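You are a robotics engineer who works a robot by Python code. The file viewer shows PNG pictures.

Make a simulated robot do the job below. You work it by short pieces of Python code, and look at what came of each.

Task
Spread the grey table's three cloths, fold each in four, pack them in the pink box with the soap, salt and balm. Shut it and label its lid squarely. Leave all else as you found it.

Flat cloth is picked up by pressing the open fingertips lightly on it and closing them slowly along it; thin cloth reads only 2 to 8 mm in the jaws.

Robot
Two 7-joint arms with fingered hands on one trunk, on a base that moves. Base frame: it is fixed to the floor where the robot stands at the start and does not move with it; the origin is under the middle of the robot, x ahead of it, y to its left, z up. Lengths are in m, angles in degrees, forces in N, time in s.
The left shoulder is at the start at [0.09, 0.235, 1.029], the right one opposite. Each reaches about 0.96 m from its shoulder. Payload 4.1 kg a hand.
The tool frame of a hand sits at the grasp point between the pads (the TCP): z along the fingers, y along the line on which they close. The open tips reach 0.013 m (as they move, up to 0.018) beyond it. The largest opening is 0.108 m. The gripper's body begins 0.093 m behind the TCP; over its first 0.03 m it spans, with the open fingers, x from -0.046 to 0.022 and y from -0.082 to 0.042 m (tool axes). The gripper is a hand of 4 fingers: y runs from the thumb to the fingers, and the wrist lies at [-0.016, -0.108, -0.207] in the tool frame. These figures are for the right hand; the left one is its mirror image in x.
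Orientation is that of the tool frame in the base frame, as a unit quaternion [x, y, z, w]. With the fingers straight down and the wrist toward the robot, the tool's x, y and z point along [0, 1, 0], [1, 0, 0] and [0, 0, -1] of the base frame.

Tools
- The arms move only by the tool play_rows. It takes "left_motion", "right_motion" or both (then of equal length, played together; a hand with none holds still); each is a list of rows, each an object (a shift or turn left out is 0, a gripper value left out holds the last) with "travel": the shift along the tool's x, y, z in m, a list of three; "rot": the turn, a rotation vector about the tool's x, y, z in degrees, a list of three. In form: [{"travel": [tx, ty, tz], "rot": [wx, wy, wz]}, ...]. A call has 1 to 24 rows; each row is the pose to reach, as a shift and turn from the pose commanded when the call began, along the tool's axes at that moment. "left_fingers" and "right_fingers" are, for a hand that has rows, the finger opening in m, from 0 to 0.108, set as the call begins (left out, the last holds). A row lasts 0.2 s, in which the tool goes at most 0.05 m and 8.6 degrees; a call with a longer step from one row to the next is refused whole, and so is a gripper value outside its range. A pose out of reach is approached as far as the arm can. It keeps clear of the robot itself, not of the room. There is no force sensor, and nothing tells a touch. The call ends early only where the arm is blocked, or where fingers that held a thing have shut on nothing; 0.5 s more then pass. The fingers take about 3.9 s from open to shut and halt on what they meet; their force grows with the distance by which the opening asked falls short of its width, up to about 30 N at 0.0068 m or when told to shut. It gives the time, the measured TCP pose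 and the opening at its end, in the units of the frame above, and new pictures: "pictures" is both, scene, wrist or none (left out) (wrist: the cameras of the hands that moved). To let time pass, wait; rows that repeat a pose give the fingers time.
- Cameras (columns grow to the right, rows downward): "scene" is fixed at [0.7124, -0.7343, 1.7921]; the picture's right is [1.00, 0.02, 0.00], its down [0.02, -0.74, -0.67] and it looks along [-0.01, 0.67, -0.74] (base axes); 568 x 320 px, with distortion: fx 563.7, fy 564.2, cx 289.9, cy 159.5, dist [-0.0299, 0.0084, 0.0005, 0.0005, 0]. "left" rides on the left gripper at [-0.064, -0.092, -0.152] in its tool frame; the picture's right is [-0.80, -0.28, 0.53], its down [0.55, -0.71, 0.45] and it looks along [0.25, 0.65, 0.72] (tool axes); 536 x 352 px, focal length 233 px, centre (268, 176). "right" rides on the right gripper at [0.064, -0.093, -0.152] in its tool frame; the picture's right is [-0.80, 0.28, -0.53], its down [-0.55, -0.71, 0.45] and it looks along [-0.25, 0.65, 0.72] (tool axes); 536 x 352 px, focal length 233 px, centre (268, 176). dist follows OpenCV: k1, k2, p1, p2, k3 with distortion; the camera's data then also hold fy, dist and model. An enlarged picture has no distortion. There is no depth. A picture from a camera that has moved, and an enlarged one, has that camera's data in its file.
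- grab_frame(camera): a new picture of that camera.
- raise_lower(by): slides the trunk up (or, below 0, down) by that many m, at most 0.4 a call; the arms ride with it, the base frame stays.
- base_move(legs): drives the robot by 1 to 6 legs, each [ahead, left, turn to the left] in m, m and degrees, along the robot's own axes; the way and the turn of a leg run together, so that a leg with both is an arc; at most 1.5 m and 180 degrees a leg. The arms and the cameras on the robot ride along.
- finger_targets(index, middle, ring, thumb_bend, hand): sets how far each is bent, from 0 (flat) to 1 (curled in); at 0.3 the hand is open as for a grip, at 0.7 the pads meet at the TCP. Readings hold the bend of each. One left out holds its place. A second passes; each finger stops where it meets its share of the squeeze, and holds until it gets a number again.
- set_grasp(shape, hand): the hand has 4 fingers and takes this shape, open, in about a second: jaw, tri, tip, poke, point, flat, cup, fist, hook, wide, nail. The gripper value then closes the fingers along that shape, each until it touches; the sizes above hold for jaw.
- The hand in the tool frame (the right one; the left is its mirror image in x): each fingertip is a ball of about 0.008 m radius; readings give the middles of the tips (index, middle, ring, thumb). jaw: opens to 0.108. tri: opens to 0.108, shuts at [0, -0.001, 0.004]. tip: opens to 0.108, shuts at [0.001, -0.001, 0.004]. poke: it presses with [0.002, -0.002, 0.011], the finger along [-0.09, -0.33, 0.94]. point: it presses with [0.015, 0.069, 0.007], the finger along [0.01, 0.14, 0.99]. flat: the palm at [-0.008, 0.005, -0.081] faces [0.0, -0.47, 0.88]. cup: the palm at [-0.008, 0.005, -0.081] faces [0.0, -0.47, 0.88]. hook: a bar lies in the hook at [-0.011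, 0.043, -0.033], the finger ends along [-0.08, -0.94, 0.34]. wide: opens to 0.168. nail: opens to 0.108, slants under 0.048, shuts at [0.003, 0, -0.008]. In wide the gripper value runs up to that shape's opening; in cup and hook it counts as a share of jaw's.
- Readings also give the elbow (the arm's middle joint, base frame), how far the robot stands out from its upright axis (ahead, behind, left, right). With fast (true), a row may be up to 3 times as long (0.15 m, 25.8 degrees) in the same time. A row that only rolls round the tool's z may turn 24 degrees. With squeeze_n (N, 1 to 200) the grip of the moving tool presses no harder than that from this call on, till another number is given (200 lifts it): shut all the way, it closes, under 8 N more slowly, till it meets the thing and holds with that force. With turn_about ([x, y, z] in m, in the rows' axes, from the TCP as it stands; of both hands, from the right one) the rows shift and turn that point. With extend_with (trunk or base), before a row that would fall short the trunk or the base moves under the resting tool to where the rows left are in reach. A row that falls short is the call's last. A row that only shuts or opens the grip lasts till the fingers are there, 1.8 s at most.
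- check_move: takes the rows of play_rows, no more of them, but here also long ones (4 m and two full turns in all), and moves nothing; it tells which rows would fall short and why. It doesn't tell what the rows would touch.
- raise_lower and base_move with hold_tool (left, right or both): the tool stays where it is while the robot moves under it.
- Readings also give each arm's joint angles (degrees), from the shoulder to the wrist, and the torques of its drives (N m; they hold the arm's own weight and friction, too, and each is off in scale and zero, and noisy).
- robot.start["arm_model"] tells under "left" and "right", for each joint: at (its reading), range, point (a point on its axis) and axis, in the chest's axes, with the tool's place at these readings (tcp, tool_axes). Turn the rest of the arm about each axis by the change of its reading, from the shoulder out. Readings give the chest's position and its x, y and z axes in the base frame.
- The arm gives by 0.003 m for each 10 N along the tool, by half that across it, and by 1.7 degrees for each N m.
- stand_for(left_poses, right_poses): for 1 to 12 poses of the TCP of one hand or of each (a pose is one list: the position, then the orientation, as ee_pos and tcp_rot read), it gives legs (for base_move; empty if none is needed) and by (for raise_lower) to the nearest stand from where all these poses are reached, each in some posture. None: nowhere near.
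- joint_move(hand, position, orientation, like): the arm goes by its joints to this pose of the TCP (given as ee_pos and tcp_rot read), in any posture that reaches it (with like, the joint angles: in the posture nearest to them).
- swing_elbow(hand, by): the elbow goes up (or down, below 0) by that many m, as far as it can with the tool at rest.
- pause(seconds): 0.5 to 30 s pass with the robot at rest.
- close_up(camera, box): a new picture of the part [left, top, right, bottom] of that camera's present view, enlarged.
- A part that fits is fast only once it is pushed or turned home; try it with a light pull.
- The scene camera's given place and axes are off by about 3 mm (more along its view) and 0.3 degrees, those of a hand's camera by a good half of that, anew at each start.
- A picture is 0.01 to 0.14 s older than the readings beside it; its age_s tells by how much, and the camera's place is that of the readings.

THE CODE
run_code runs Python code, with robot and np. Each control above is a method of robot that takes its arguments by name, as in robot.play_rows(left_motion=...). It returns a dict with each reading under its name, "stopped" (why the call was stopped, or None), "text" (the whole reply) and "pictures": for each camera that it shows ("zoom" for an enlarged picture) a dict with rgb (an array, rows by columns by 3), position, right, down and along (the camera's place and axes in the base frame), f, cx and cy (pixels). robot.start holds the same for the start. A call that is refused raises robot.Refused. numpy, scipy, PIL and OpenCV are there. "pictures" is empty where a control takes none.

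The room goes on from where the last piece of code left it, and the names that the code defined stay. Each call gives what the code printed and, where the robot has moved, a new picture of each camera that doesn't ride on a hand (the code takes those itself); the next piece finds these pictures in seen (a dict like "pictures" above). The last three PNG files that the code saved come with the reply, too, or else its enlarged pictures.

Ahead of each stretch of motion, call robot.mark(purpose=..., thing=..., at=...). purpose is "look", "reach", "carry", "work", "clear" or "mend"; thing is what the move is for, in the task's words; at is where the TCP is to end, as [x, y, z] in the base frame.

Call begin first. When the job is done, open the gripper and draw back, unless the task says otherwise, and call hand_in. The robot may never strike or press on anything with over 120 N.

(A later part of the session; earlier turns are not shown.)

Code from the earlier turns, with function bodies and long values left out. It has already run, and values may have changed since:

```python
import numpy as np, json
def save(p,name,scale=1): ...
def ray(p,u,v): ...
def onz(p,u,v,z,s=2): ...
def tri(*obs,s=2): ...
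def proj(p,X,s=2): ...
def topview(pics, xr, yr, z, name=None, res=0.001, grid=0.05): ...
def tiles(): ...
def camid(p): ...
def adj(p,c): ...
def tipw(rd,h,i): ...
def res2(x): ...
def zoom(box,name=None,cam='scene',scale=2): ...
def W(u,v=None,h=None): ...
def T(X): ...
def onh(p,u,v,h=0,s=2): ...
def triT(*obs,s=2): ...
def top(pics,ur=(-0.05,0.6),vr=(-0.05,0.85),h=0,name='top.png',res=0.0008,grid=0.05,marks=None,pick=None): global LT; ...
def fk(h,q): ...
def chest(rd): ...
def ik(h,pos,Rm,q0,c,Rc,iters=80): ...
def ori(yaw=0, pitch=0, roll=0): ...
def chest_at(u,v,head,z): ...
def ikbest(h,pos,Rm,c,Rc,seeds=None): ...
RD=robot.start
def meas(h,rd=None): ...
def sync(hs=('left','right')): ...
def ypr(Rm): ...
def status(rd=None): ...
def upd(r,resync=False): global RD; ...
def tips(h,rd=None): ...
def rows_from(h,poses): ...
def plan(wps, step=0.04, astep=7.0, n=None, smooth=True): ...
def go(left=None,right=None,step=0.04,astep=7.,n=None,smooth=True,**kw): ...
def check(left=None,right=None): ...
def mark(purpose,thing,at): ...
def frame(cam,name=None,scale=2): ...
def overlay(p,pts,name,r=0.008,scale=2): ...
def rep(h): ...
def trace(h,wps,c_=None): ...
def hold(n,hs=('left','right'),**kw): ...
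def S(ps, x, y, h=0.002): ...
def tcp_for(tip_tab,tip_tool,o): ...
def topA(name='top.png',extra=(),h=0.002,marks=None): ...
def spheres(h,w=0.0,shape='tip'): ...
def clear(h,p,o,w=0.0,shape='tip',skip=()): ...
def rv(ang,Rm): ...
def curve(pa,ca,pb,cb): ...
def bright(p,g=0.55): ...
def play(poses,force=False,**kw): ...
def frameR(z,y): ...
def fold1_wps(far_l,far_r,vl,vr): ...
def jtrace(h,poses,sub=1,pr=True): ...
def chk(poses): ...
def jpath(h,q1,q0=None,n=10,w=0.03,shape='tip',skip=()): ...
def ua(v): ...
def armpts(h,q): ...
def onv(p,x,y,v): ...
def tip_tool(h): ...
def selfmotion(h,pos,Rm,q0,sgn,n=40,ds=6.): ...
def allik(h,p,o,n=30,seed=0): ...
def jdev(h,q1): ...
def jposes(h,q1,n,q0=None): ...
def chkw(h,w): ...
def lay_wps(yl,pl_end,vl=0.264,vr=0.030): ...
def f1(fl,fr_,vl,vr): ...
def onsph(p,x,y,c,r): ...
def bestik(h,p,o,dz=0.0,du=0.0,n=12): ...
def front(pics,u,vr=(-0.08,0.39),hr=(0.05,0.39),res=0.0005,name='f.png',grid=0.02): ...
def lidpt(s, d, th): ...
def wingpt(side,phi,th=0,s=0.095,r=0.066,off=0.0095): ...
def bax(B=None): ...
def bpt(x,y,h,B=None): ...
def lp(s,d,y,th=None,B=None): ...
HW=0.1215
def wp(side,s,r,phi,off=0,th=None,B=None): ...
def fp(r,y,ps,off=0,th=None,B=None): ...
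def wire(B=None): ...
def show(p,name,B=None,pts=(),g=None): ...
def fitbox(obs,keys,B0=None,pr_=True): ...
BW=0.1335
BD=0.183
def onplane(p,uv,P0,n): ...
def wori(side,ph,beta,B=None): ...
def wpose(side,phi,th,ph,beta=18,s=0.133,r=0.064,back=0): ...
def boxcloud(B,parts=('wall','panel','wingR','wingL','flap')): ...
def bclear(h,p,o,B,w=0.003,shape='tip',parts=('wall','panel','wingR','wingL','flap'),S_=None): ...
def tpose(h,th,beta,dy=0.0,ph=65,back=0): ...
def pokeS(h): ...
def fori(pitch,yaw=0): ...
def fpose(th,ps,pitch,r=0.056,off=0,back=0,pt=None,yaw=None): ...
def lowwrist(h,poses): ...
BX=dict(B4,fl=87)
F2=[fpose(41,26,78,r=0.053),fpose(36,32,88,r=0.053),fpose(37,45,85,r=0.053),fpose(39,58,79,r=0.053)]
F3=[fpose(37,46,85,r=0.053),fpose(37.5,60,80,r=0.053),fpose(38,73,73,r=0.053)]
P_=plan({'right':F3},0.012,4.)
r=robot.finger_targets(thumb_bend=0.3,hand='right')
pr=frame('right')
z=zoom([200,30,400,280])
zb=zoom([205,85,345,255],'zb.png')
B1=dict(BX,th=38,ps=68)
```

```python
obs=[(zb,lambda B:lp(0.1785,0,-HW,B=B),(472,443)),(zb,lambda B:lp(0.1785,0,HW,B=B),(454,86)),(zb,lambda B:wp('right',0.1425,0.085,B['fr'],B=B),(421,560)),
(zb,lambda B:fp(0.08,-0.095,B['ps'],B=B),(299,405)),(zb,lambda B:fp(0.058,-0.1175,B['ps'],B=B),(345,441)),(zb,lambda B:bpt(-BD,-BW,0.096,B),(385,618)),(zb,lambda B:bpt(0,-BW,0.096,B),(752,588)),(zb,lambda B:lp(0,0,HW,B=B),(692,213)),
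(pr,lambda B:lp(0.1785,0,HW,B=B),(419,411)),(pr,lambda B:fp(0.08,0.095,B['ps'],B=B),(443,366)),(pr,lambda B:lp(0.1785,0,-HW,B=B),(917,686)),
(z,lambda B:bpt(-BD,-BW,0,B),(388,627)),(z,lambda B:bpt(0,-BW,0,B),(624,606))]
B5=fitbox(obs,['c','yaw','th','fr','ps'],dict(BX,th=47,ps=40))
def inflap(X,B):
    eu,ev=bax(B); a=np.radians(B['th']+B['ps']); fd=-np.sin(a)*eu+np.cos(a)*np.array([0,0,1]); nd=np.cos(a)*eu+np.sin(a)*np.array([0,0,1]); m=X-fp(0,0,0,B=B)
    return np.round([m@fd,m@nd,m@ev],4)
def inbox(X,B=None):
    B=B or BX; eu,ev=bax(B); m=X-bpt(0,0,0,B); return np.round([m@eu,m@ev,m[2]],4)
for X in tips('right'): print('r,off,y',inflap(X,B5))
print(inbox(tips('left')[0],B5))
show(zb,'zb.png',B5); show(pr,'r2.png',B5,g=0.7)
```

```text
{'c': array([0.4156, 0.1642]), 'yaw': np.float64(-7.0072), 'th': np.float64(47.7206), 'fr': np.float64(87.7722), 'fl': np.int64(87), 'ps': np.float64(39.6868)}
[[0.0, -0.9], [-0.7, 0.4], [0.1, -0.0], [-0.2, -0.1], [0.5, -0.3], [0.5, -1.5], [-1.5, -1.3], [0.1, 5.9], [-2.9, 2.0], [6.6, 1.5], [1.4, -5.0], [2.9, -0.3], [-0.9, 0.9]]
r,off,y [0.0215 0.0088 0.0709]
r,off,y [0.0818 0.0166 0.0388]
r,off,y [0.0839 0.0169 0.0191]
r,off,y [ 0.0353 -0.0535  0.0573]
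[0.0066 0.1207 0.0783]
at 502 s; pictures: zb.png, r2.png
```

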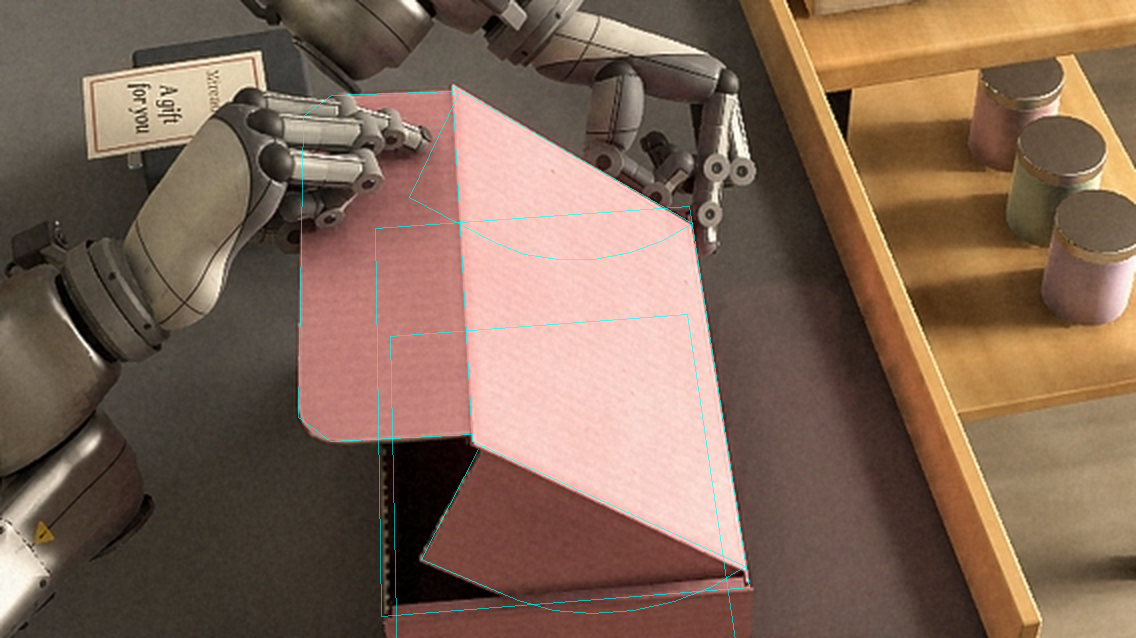

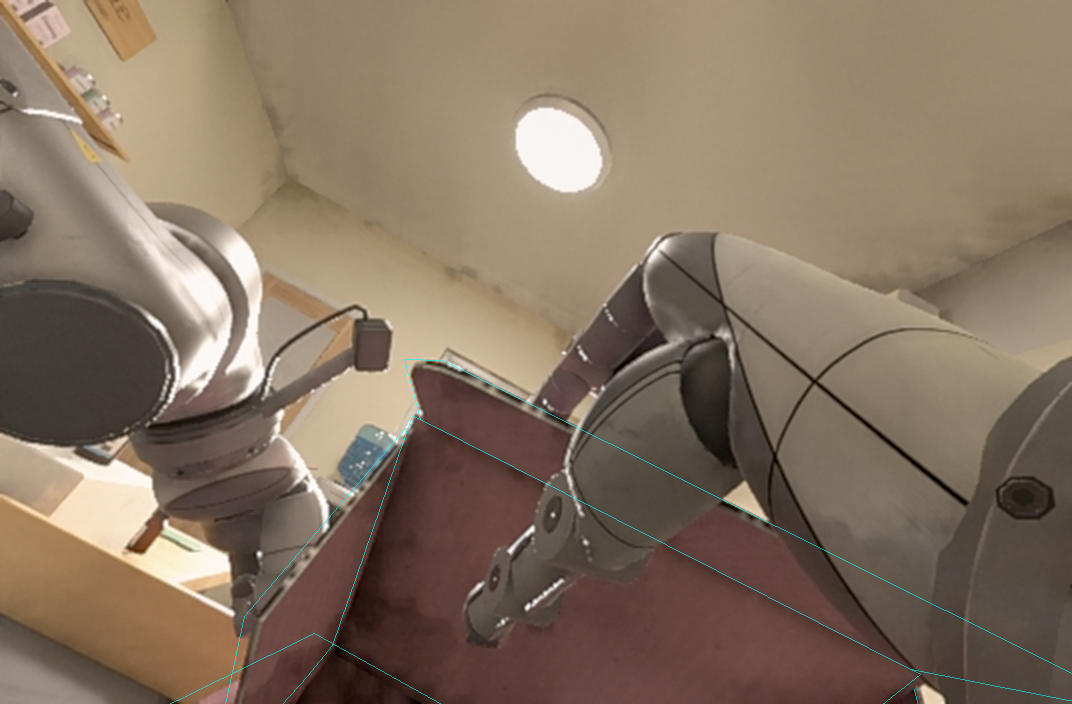

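```python
BX=dict(B5); YF=0.072; IT=np.array([0.0003,0.0076,0.0048])
def ipose(th,ps,r,pitch,yaw=8,off=0.0095): return fpose(th,ps,pitch,r=r,off=off,pt=IT,yaw=yaw)
S=[ipose(46.5,40.5,0.042,58,16),ipose(45,42,0.054,22)]
G=[ipose(46,56,0.052,35),ipose(46,72,0.051,50),ipose(46,88,0.05,62),ipose(48,102,0.048,60,12),ipose(52,117,0.046,54,15),ipose(62,117,0.044,48,15),ipose(70,112,0.044,44,15)]
P2=plan({'right':S+G},0.03); print(len(P2['right']),chk(P2),lowwrist('right',P2['right'])); jtrace('right',P2['right'],3)
mark('mend','lid, front flap',S[-1][0])
r=go(right=S,step=0.012,astep=6.)
r=robot.finger_targets(thumb_bend=0.485,hand='right'); upd(r); status(); print(tip_tool('right')[[0,3]],RD['right_bend'])
B1=dict(BX,th=45,ps=42)
pr=frame('right'); z=zoom([200,30,400,280]); zb=zoom([205,85,345,255])
show(pr,'r2.png',B1,pts=tips('right')[[0,3]],g=0.7); show(zb,'zb.png',B1,pts=tips('right')[[0,3]])
for X in tips('right')[[0,3]]: print('r,off,y',inflap(X,B1))
```

```text
17 every row is in reach [0.005 0.22  0.072]
    [ 19.  26. -52.  97. -80. -46. 107.] 0.000
    [ 17.  18. -49. 111. -45. -58.  66.] 0.000
    [ 24.  10. -44. 116. -24. -83.  49.] 0.000
    [ 18.  12. -47. 112. -39. -69.  57.] 0.000
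    [ 13.  16. -49.  98. -73. -52.  89.] 0.000
    [ 13.  19. -49.  96. -63. -44.  86.] 0.000
t 505.7 stopped None
  left T [0.4354 0.288  0.0803] ypr [  5.6   0.1 -44.8] err [0.0011 0.0015 0.0015] w 0.0 poke q [54.3, 23.0, -71.7, 58.7, 36.2, -16.1, 91.2]
  right T [0.2367 0.2571 0.2356] ypr [ 0.9 22.1  0.1] err [-0.0005  0.     -0.    ] w 0.0325 fingers q [29.8, 14.8, -47.4, 117.8, -16.6, -90.6, 54.6]
[[ 0.0006  0.0104  0.0061]
 [-0.004  -0.0381  0.0037]] [0.64, 1.0, 1.0, 0.55]
r,off,y [0.0515 0.0095 0.0727]
r,off,y [ 0.0954 -0.0089  0.0618]
at 506 s; pictures: scene, r2.png, zb.png
```

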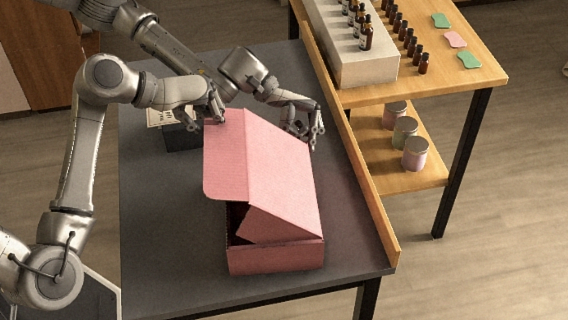

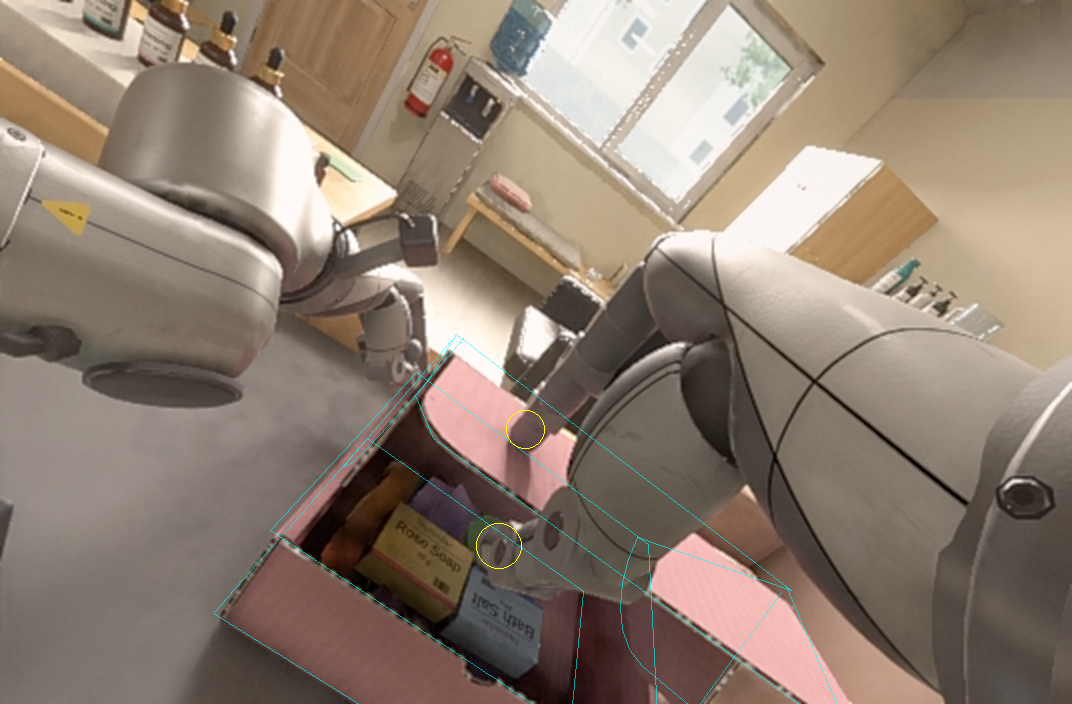

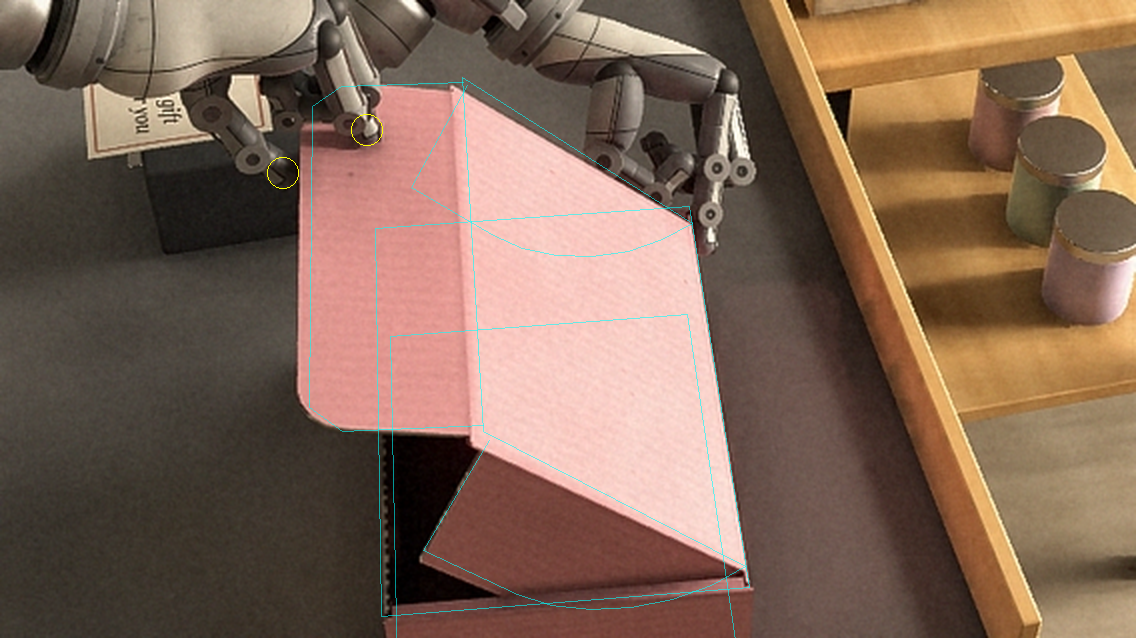

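```python
obs=[(zb,lambda B:lp(0.1785,0,-HW,B=B),(472,445)),(zb,lambda B:lp(0.1785,0,HW,B=B),(453,87)),(zb,lambda B:wp('right',0.1425,0.085,B['fr'],B=B),(420,561)),
(zb,lambda B:fp(0.08,-0.095,B['ps'],B=B),(298,394)),(zb,lambda B:fp(0.058,-0.1175,B['ps'],B=B),(344,431)),(zb,lambda B:bpt(-BD,-BW,0.096,B),(385,618)),(zb,lambda B:bpt(0,-BW,0.096,B),(752,588)),
(pr,lambda B:lp(0.1785,0,HW,B=B),(455,352)),(pr,lambda B:fp(0.08,0.095,B['ps'],B=B),(441,444)),(pr,lambda B:bpt(-BD,BW,0.096,B),(279,538)),(pr,lambda B:bpt(-BD,BW,0,B),(219,614)),
(z,lambda B:bpt(-BD,-BW,0,B),(388,627)),(z,lambda B:bpt(0,-BW,0,B),(624,606))]
B6=fitbox(obs,['c','yaw','th','fr','ps'],dict(BX,th=47,ps=36))
for X in tips('right')[[0,3]]: print('r,off,y',inflap(X,B6))
print(RD['text'][:900])
```

```text
{'c': array([0.4149, 0.1628]), 'yaw': np.float64(-6.9842), 'th': np.float64(47.6028), 'fr': np.float64(88.2772), 'fl': np.int64(87), 'ps': np.float64(32.262)}
[[-0.1, -0.8], [-0.4, 0.7], [0.2, -0.0], [-0.0, -0.6], [0.8, 0.6], [0.1, -0.2], [-1.7, -0.1], [-2.9, -1.9], [4.9, 3.8], [-1.0, -3.3], [0.3, -0.0], [2.5, 1.0], [-1.1, 2.2]]
r,off,y [0.0473 0.0098 0.0742]
r,off,y [ 0.0886 -0.0138  0.0633]
t: 505.7
left_ee_pos: [0.7289, 0.1278, 0.8803]
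left_tcp_rot: [0.536, 0.753, -0.22, 0.311]
left_gripper_width: 0.0
left_shape: poke
left_bend: [0.71, 0.93, 0.95, 1.0]
left_fingertips: [[-0.0014, 0.001, 0.0024], [0.0092, -0.0032, -0.0515], [0.0271, -0.0078, -0.0596], [-0.0052, -0.0032, -0.0441]]
left_joint angles: [54.3, 23.0, -71.7, 58.7, 36.2, -16.1, 91.2]
left_joint torques: [31.33, 2.72, 5.04, 1.38, -1.16, 0.79, -0.22]
left_elbow: [0.26, 0.339, 1.117]
right_ee_pos: [0.5429, 0.0512, 1.0356]
right_tcp_rot: [0.601, 0.776, 0.152, 0.117]
right_gripper_width: 0.0325
right_shape: fingers
right_bend: [0.64, 1.0, 1.0, 0.55]
right_fingertips: [[0.0006, 0.0104, 0.0061], [-0.0091, -0.002, -0.0626], [-0.0268, -0.0041, -0.0711], [-0.004, -0.0381, 0.0037]]
right_joint angles: [29.8, 14.8, -47.4, 117.8, -16.6, -90.6, 54.6]
right_joint torques: [16.19, -1.71, 3.02, 6.19, -1.07, 0.46, -0.2]
right_elbow:
at 506 s; pictures: none, as the robot has not moved
```

```python
BX=dict(B6); YF=0.074
r=robot.finger_targets(thumb_bend=0.55,hand='right'); upd(r); tt=tip_tool('right'); print(tt[[0,3]],RD['right_bend'])
for X in tips('right')[[0,3]]: print('r,off,y',inflap(X,B6))
pr=frame('right'); show(pr,'r2.png',B6,pts=tips('right')[[0,3]],g=0.7)
```

```text
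[[ 0.0006  0.0104  0.0061]
 [-0.0022 -0.0285  0.0037]] [0.64, 1.0, 1.0, 0.56]
r,off,y [0.0475 0.0099 0.0742]
r,off,y [ 0.081  -0.0087  0.0664]
at 507 s; pictures: scene, r2.png
```

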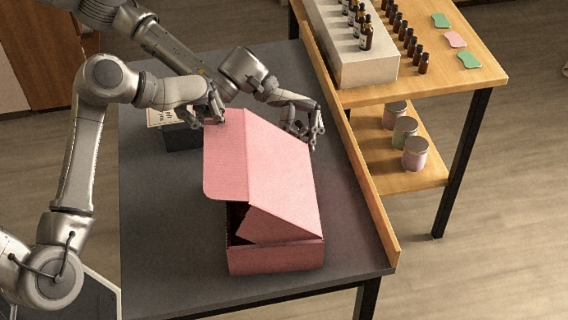

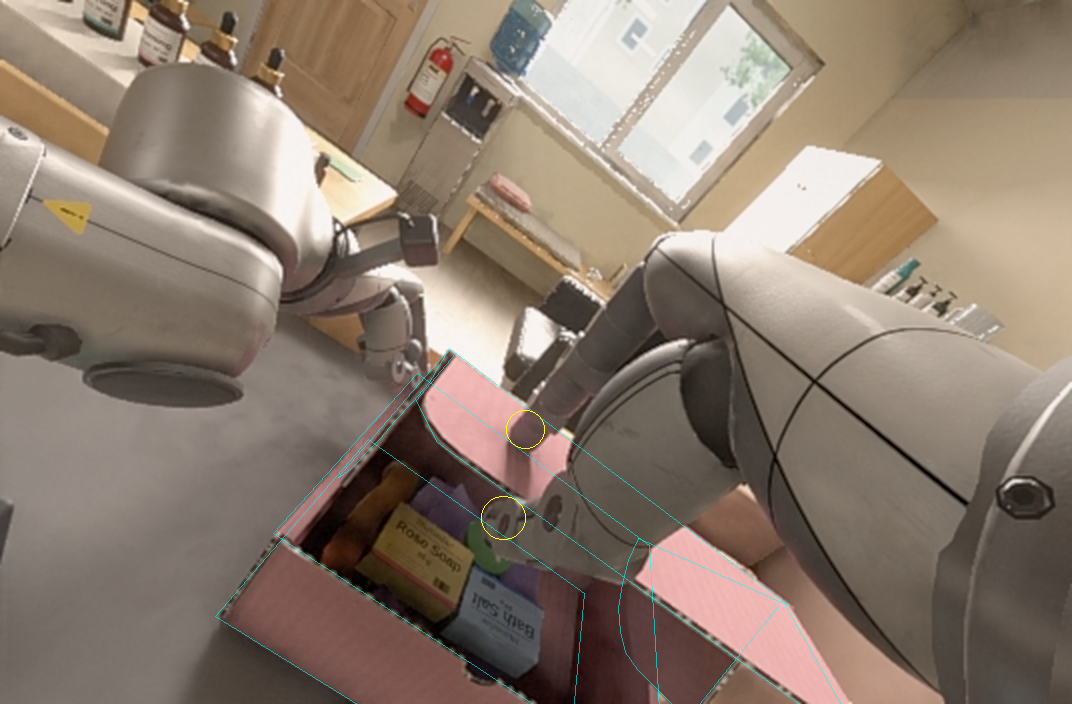

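```python
IT=np.array([0.0006,0.0104,0.0061])
G=[ipose(47.5,47,0.05,33),ipose(46.5,66,0.051,48),ipose(45.5,88,0.051,63)]
P2=plan({'right':G},0.012,5.); print(len(P2['right']),chk(P2),lowwrist('right',P2['right']))
mark('work','lid, front flap',G[-1][0])
r=play(P2); status(); print(tip_tool('right')[[0,3]],RD['right_bend'])
B1=dict(BX,th=46,ps=84)
pr=frame('right'); z=zoom([200,30,400,280]); zb=zoom([205,85,345,255])
show(pr,'r2.png',B1,pts=tips('right')[[0,3]],g=0.7); show(zb,'zb.png',B1,pts=tips('right')[[0,3]])
```

```text
9 every row is in reach [0.028 0.219 0.071]
t 509.3 stopped None
  left T [0.4352 0.288  0.0802] ypr [  5.6   0.1 -44.8] err [0.0009 0.0014 0.0014] w 0.0 poke q [54.4, 22.9, -71.8, 58.5, 36.4, -16.0, 91.1]
  right T [0.2427 0.2567 0.1854] ypr [ 1.1 63.   0.1] err [-0.0016  0.0005 -0.0005] w 0.0247 fingers q [19.0, 21.7, -57.9, 94.8, -76.8, -60.6, 100.7]
[[ 0.0016  0.0107  0.0057]
 [-0.0024 -0.0287  0.0039]] [0.63, 1.0, 1.0, 0.55]
at 509 s; pictures: scene, r2.png, zb.png
```

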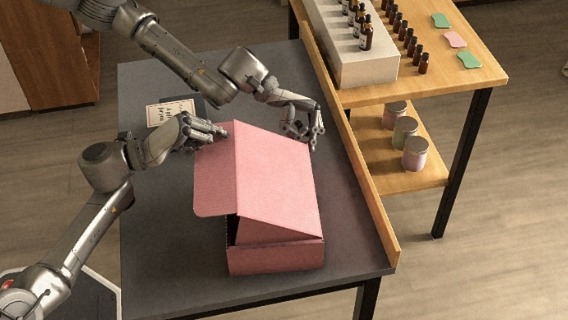

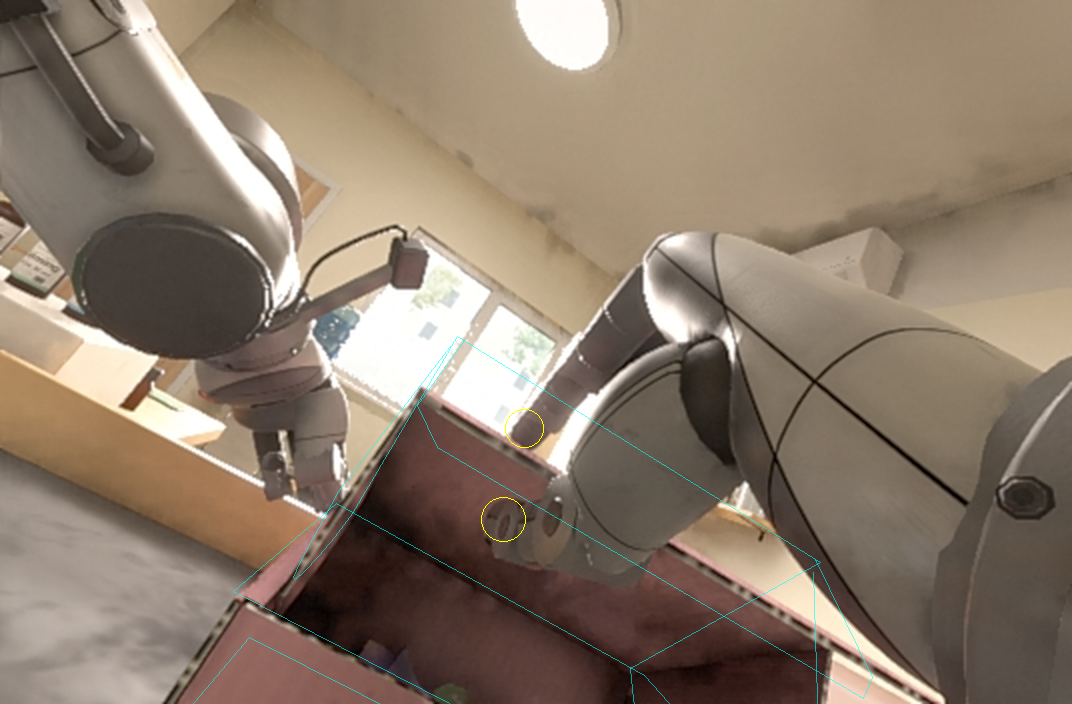

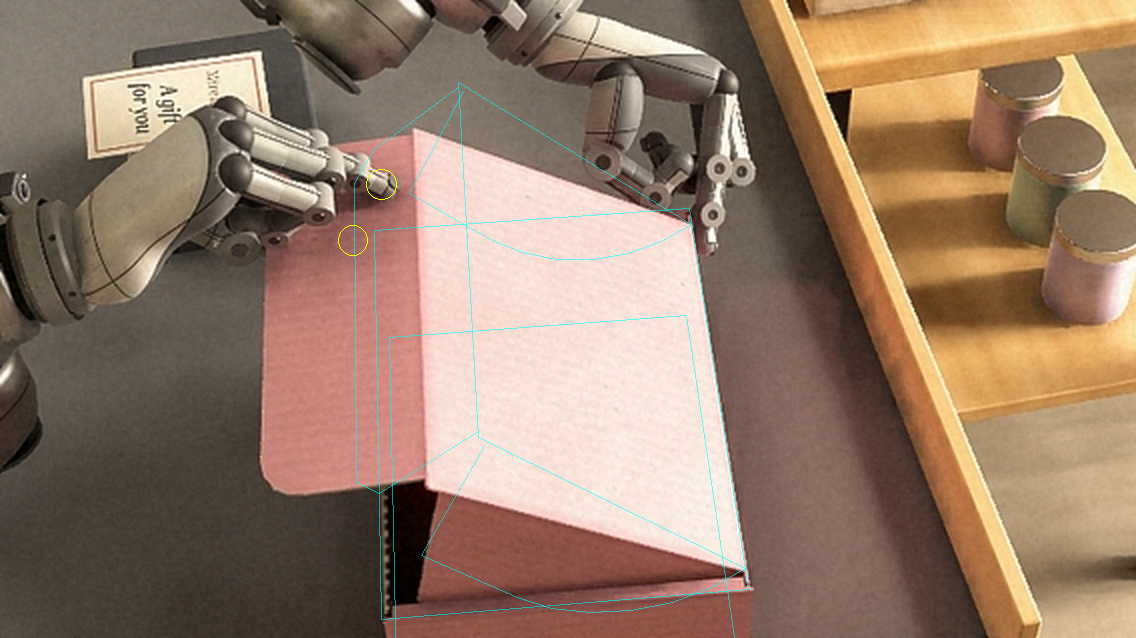

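```python
obs=[(zb,lambda B:lp(0.1785,0,-HW,B=B),(427,487)),(zb,lambda B:lp(0.1785,0,HW,B=B),(414,129)),
(zb,lambda B:fp(0.08,-0.095,B['ps'],B=B),(261,458)),(zb,lambda B:fp(0.058,-0.1175,B['ps'],B=B),(306,494)),(zb,lambda B:bpt(-BD,-BW,0.096,B),(384,618)),(zb,lambda B:bpt(0,-BW,0.096,B),(752,588)),
(pr,lambda B:lp(0.1785,0,HW,B=B),(424,390)),(pr,lambda B:bpt(-BD,BW,0.096,B),(238,599)),(pr,lambda B:lp(0,0,-HW,B=B),(632,668)),
(z,lambda B:bpt(-BD,-BW,0,B),(388,627)),(z,lambda B:bpt(0,-BW,0,B),(624,606))]
B7=fitbox(obs,['c','yaw','th','ps'],dict(BX,th=60,ps=36))
for X in tips('right'): print('r,off,y',inflap(X,B7))
print(inbox(tips('left')[0],B7))
show(pr,'r2.png',B7,pts=tips('right')[[0,3]],g=0.7); show(zb,'zb.png',B7,pts=tips('right')[[0,3]])
```

```text
{'c': array([0.4142, 0.1631]), 'yaw': np.float64(-6.7437), 'th': np.float64(59.4911), 'fr': np.float64(88.2772), 'fl': np.int64(87), 'ps': np.float64(32.6195)}
[[0.8, -0.3], [-0.2, 1.4], [-0.3, 0.6], [0.0, -0.8], [0.3, 0.2], [-2.0, -0.3], [-0.9, -1.2], [0.3, -2.1], [-1.1, 0.5], [2.2, 1.5], [-1.4, 2.0]]
r,off,y [0.0177 0.0069 0.0757]
r,off,y [0.0814 0.0289 0.056 ]
r,off,y [0.0873 0.0311 0.0373]
r,off,y [ 0.0377 -0.0267  0.0691]
[0.0078 0.1226 0.0783]
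at 509 s; pictures: r2.png, zb.png
```

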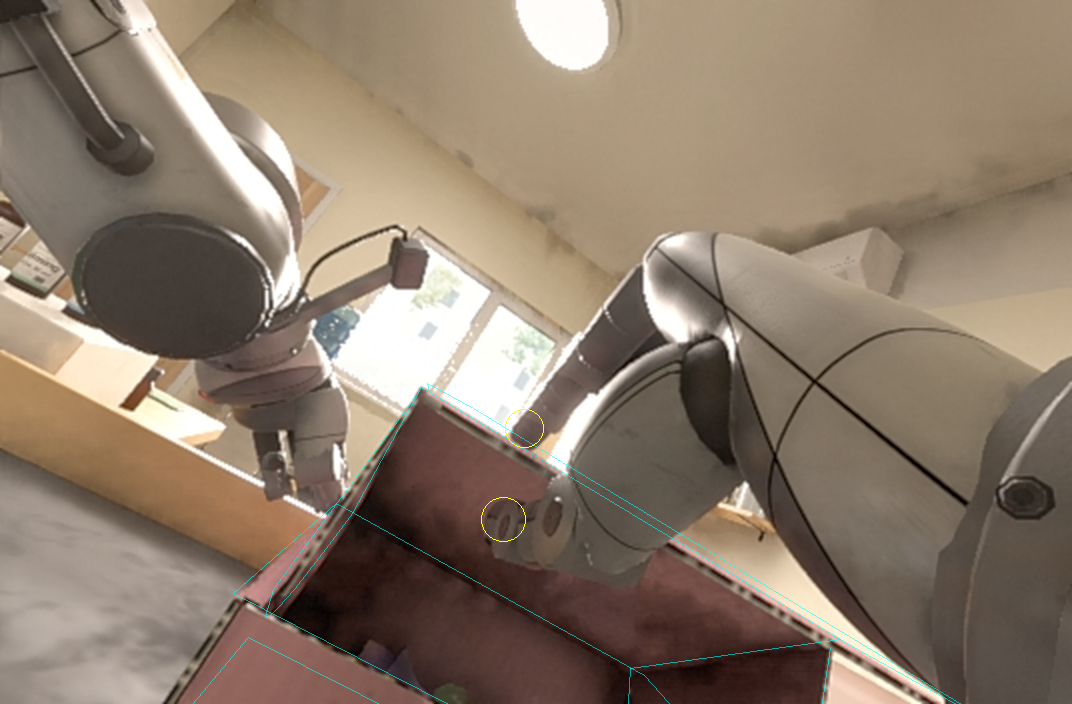

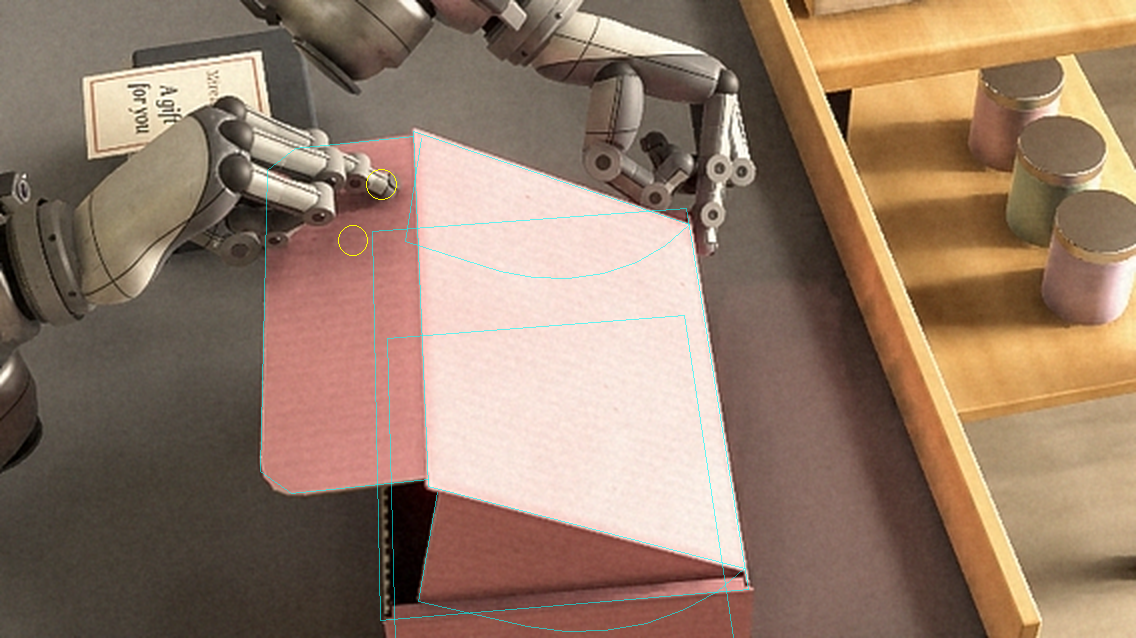

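```python
BX=dict(B7); YF=0.074
S=[ipose(54,32,0.042,67,12),fpose(43,31,72,r=0.064,off=0.0,yaw=15)]
F4=[fpose(38,48,82,r=0.064,yaw=15),fpose(35,66,82,r=0.064,yaw=15),fpose(33.5,84,78,r=0.064,yaw=15),fpose(33,100,73,r=0.064,yaw=15)]
P2=plan({'right':S+F4},0.015,5.); print(len(P2['right']),chk(P2),lowwrist('right',P2['right']))
mark('mend','lid, front flap',S[-1][0])
r=go(right=S,step=0.015,astep=5.)
r=hold(1,('right',),rf=0,squeeze_n=12); status(); print(tip_tool('right')[[0,3]],RD['right_bend'])
B1=dict(BX,th=43,ps=31)
pr=frame('right'); z=zoom([200,30,400,280]); zb=zoom([205,85,345,255])
show(pr,'r2.png',B1,pts=tips('right')[[0,3]],g=0.7); show(zb,'zb.png',B1,pts=tips('right')[[0,3]])
```

```text
10 every row is in reach [0.089 0.153 0.046]
t 511.4 stopped None
  left T [0.4353 0.288  0.0802] ypr [  5.6   0.1 -44.8] err [0.001  0.0014 0.0014] w 0.0 poke q [54.4, 23.0, -71.7, 58.7, 36.3, -16.0, 91.2]
  right T [0.2373 0.2564 0.2447] ypr [ 8.8 71.9 -0.5] err [-0.0002 -0.0002 -0.0012] w 0.0073 tip q [22.1, 28.1, -58.7, 100.0, -82.3, -57.5, 107.1]
[[ 0.0017  0.0064  0.0049]
 [-0.0015 -0.0204  0.0034]] [0.68, 0.93, 0.95, 0.62]
at 512 s; pictures: scene, r2.png, zb.png
```

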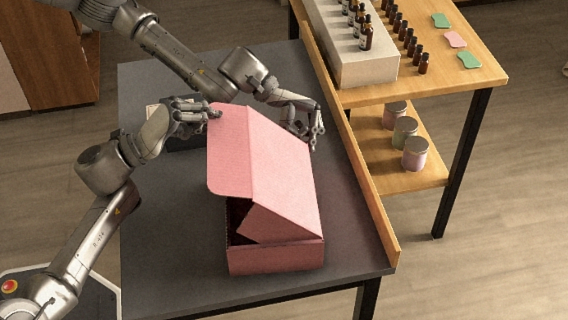

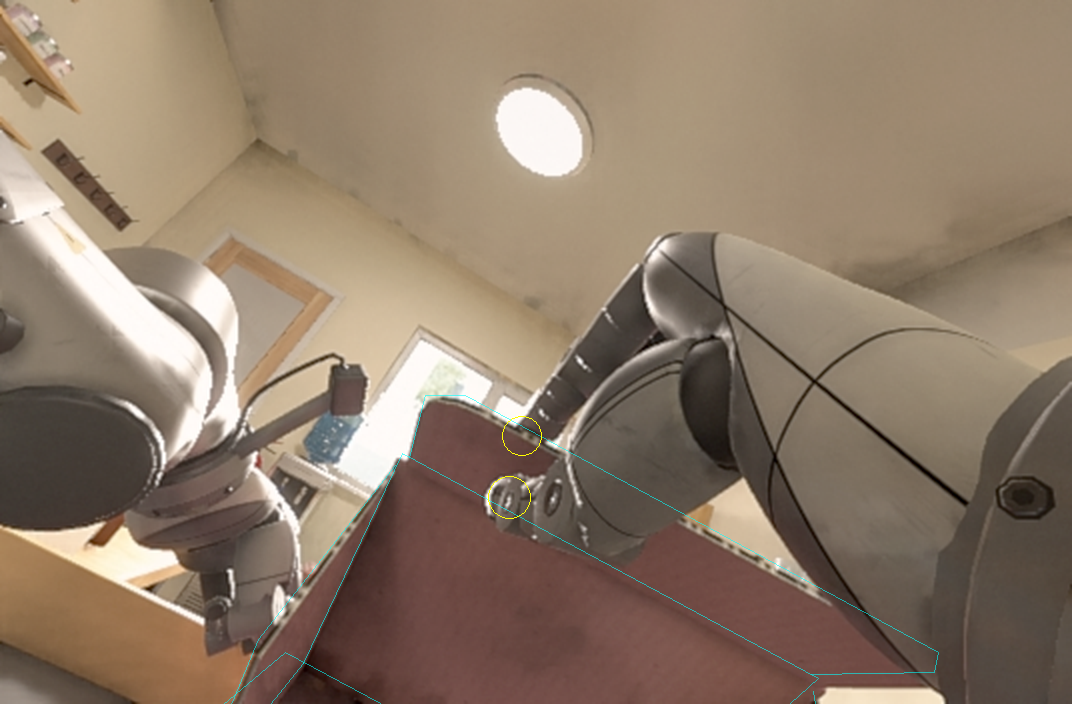

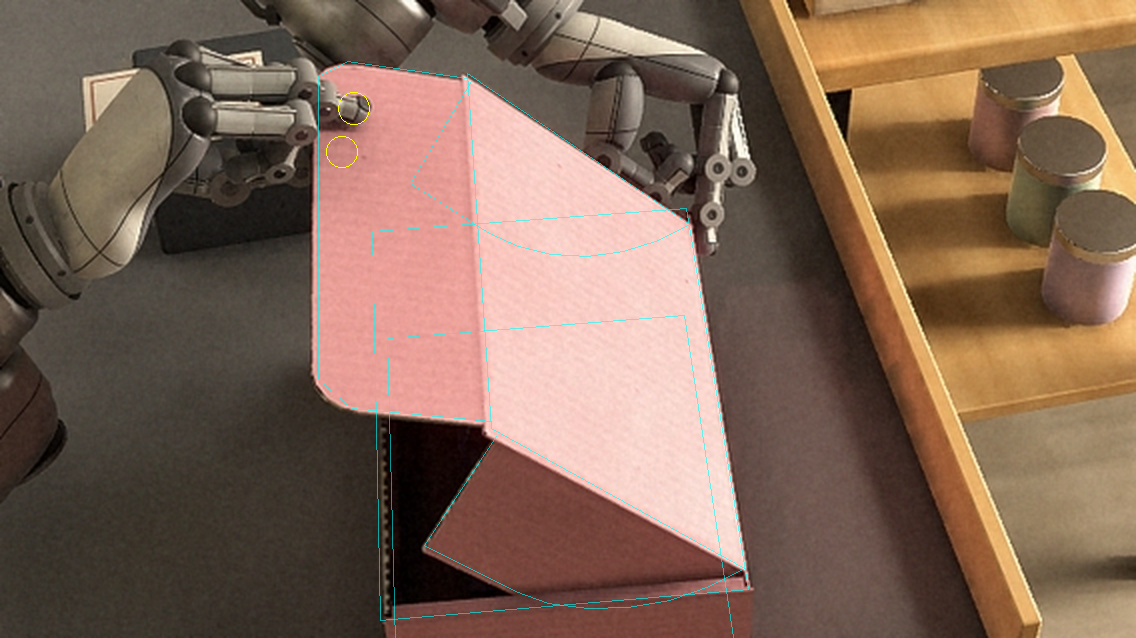

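```python
r=hold(3,('right',),rf=0,squeeze_n=12); status(); print(tip_tool('right')[[0,3]],RD['right_bend'])
```

```text
t 512.6 stopped None
  left T [0.4356 0.2878 0.0802] ypr [  5.6   0.1 -44.8] err [0.0013 0.0012 0.0014] w 0.0 poke q [54.4, 23.0, -71.8, 58.7, 36.3, -16.0, 91.1]
  right T [0.2373 0.256  0.2446] ypr [ 8.2 71.9  0.1] err [-0.0002 -0.0006 -0.0013] w 0.0 tip q [22.1, 28.1, -58.7, 99.9, -82.3, -57.5, 107.2]
[[ 0.0039  0.0026  0.004 ]
 [ 0.0005 -0.0114  0.0028]] [0.7, 0.96, 0.98, 0.68]
at 513 s; pictures: scene
```

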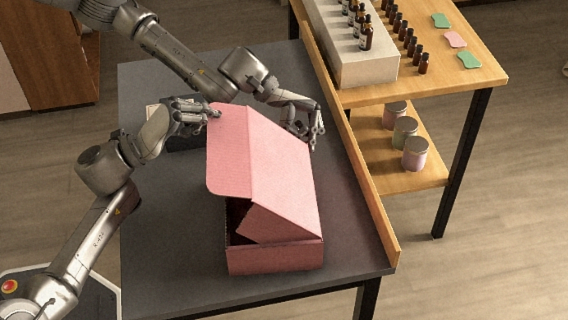

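```python
PC2=np.array([0.002,-0.0035,0.0035])
F4=[fpose(38,48,82,r=0.064,yaw=15,pt=PC2),fpose(35,66,83,r=0.064,yaw=15,pt=PC2),fpose(33.5,84,79,r=0.064,yaw=15,pt=PC2),fpose(33,100,74,r=0.064,yaw=15,pt=PC2)]
P2=plan({'right':F4},0.012,5.); print(len(P2['right']),chk(P2),lowwrist('right',P2['right']))
mark('work','lid, front flap',F4[-1][0])
r=go(right=F4[:3],step=0.012,astep=5.); status(); print(tip_tool('right')[[0,3]],RD['right_bend'])
B1=dict(BX,th=34,ps=78)
pr=frame('right'); z=zoom([200,30,400,280]); zb=zoom([205,85,345,255])
show(pr,'r2.png',B1,pts=tips('right')[[0,3]],g=0.7); show(zb,'zb.png',B1,pts=tips('right')[[0,3]])
```

```text
7 every row is in reach [0.092 0.152 0.045]
t 514.1 stopped None
  left T [0.435  0.2878 0.0805] ypr [  5.6   0.2 -44.9] err [0.0007 0.0013 0.0017] w 0.0 poke q [54.4, 22.7, -71.8, 58.1, 36.5, -15.7, 91.0]
  right T [0.2615 0.253  0.2223] ypr [ 7.7 80.2  1. ] err [-0.0047  0.0005  0.0034] w 0.0 tip q [25.4, 27.4, -60.1, 86.8, -95.1, -61.6, 124.7]
[[ 0.0026  0.0056  0.0057]
 [ 0.0003 -0.0126  0.0026]] [0.68, 1.0, 1.0, 0.68]
at 514 s; pictures: scene, r2.png, zb.png
```

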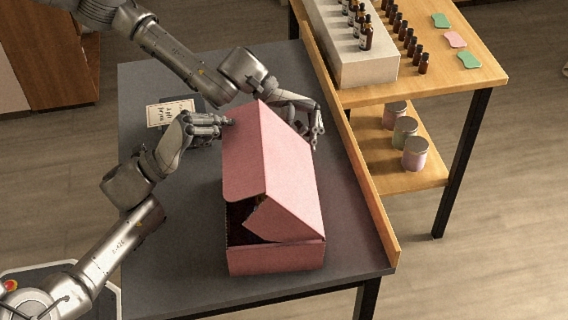

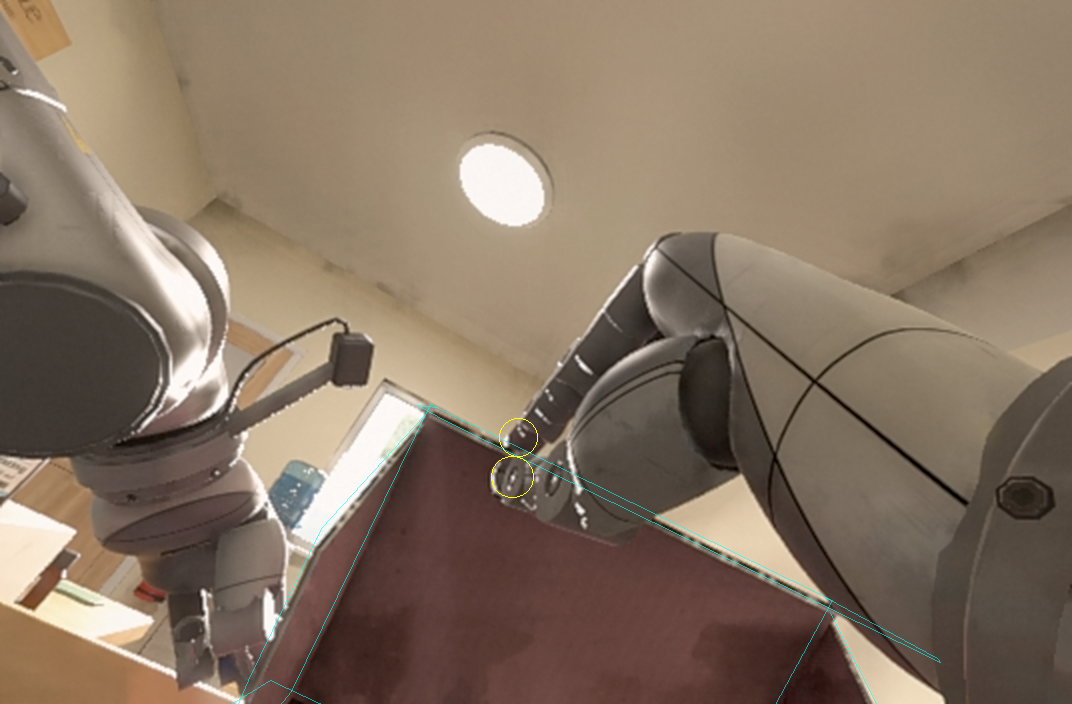

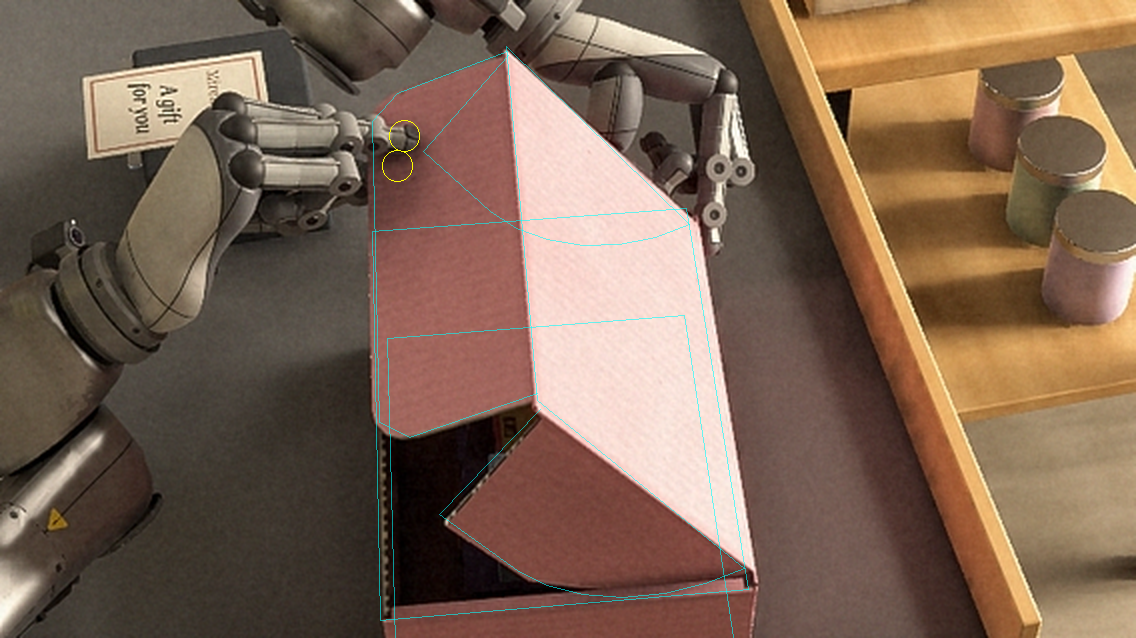

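```python
F5=[fpose(33,103,75,r=0.064,yaw=15,pt=PC2)]
P2=plan({'right':F5},0.008,5.); print(len(P2['right']),chk(P2),lowwrist('right',P2['right']))
r=play(P2); status(); print(tip_tool('right')[[0,3]],RD['right_bend'])
B1=dict(BX,th=35,ps=92)
pr=frame('right'); z=zoom([200,30,400,280]); zb=zoom([205,85,345,255])
show(pr,'r2.png',B1,pts=tips('right')[[0,3]],g=0.7); show(zb,'zb.png',B1,pts=tips('right')[[0,3]])
```

```text
3 every row is in reach [0.098 0.149 0.043]
t 515.2 stopped None
  left T [0.436  0.2876 0.0806] ypr [  5.6   0.2 -44.9] err [0.0016 0.001  0.0018] w 0.0 poke q [54.5, 22.7, -71.9, 58.0, 36.6, -15.6, 91.0]
  right T [0.2759 0.2512 0.2079] ypr [ 7.5 76.6  1.3] err [-0.0041  0.0003  0.0044] w 0.0 tip q [25.8, 27.1, -59.6, 85.4, -92.1, -58.9, 124.4]
[[ 0.0011  0.0074  0.0054]
 [-0.0012 -0.0175  0.0048]] [0.65, 1.0, 1.0, 0.69]
at 515 s; pictures: scene, r2.png, zb.png
```

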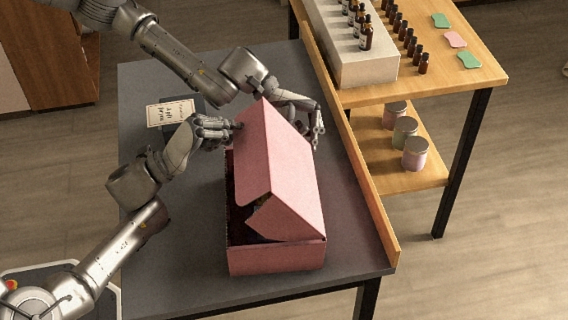

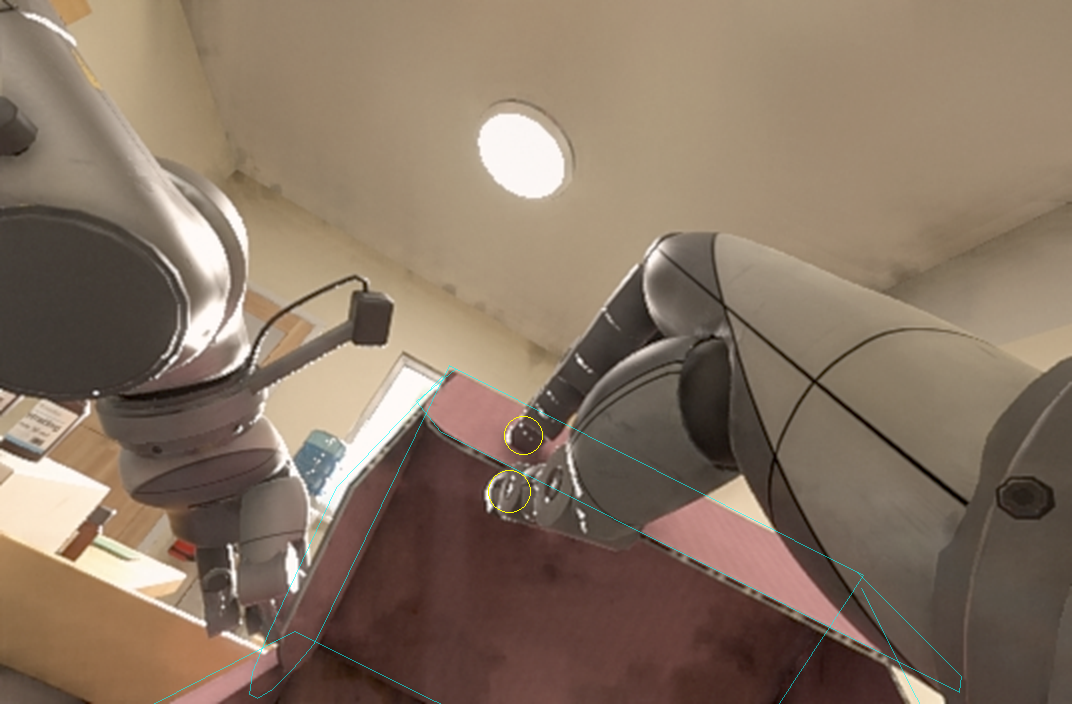

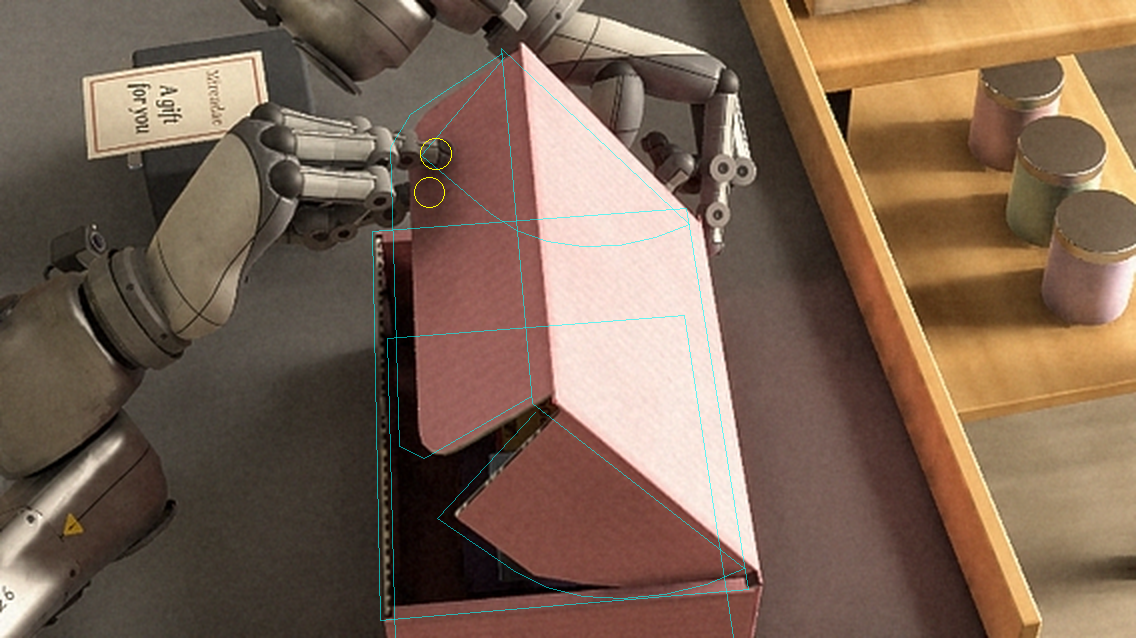

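```python
r=robot.finger_targets(thumb_bend=0.4,hand='right'); upd(r); status(); print(tip_tool('right')[[0,3]],RD['right_bend'])
B1=dict(BX,th=32.5,ps=97,c=BX['c']+np.array([0.007,0]))
pr=frame('right'); z=zoom([200,30,400,280]); zb=zoom([205,85,365,275])
show(pr,'r2.png',B1,pts=tips('right')[[0,3]],g=0.7); show(zb,'zb.png',B1,pts=tips('right')[[0,3]])
```

```text
t 516.4 stopped None
  left T [0.4362 0.2881 0.0799] ypr [  5.6   0.1 -44.8] err [0.0019 0.0015 0.0011] w 0.0 poke q [54.4, 22.9, -71.7, 58.5, 36.2, -16.0, 91.2]
  right T [0.2787 0.2506 0.2037] ypr [ 7.8 75.2  0.8] err [-0.0013 -0.0003  0.0002] w 0.0442 fingers q [25.6, 27.1, -59.4, 85.7, -90.8, -58.2, 123.3]
[[ 0.001   0.0091  0.0059]
 [-0.0059 -0.0499  0.0035]] [0.64, 1.0, 1.0, 0.41]
at 516 s; pictures: scene, r2.png, zb.png
```

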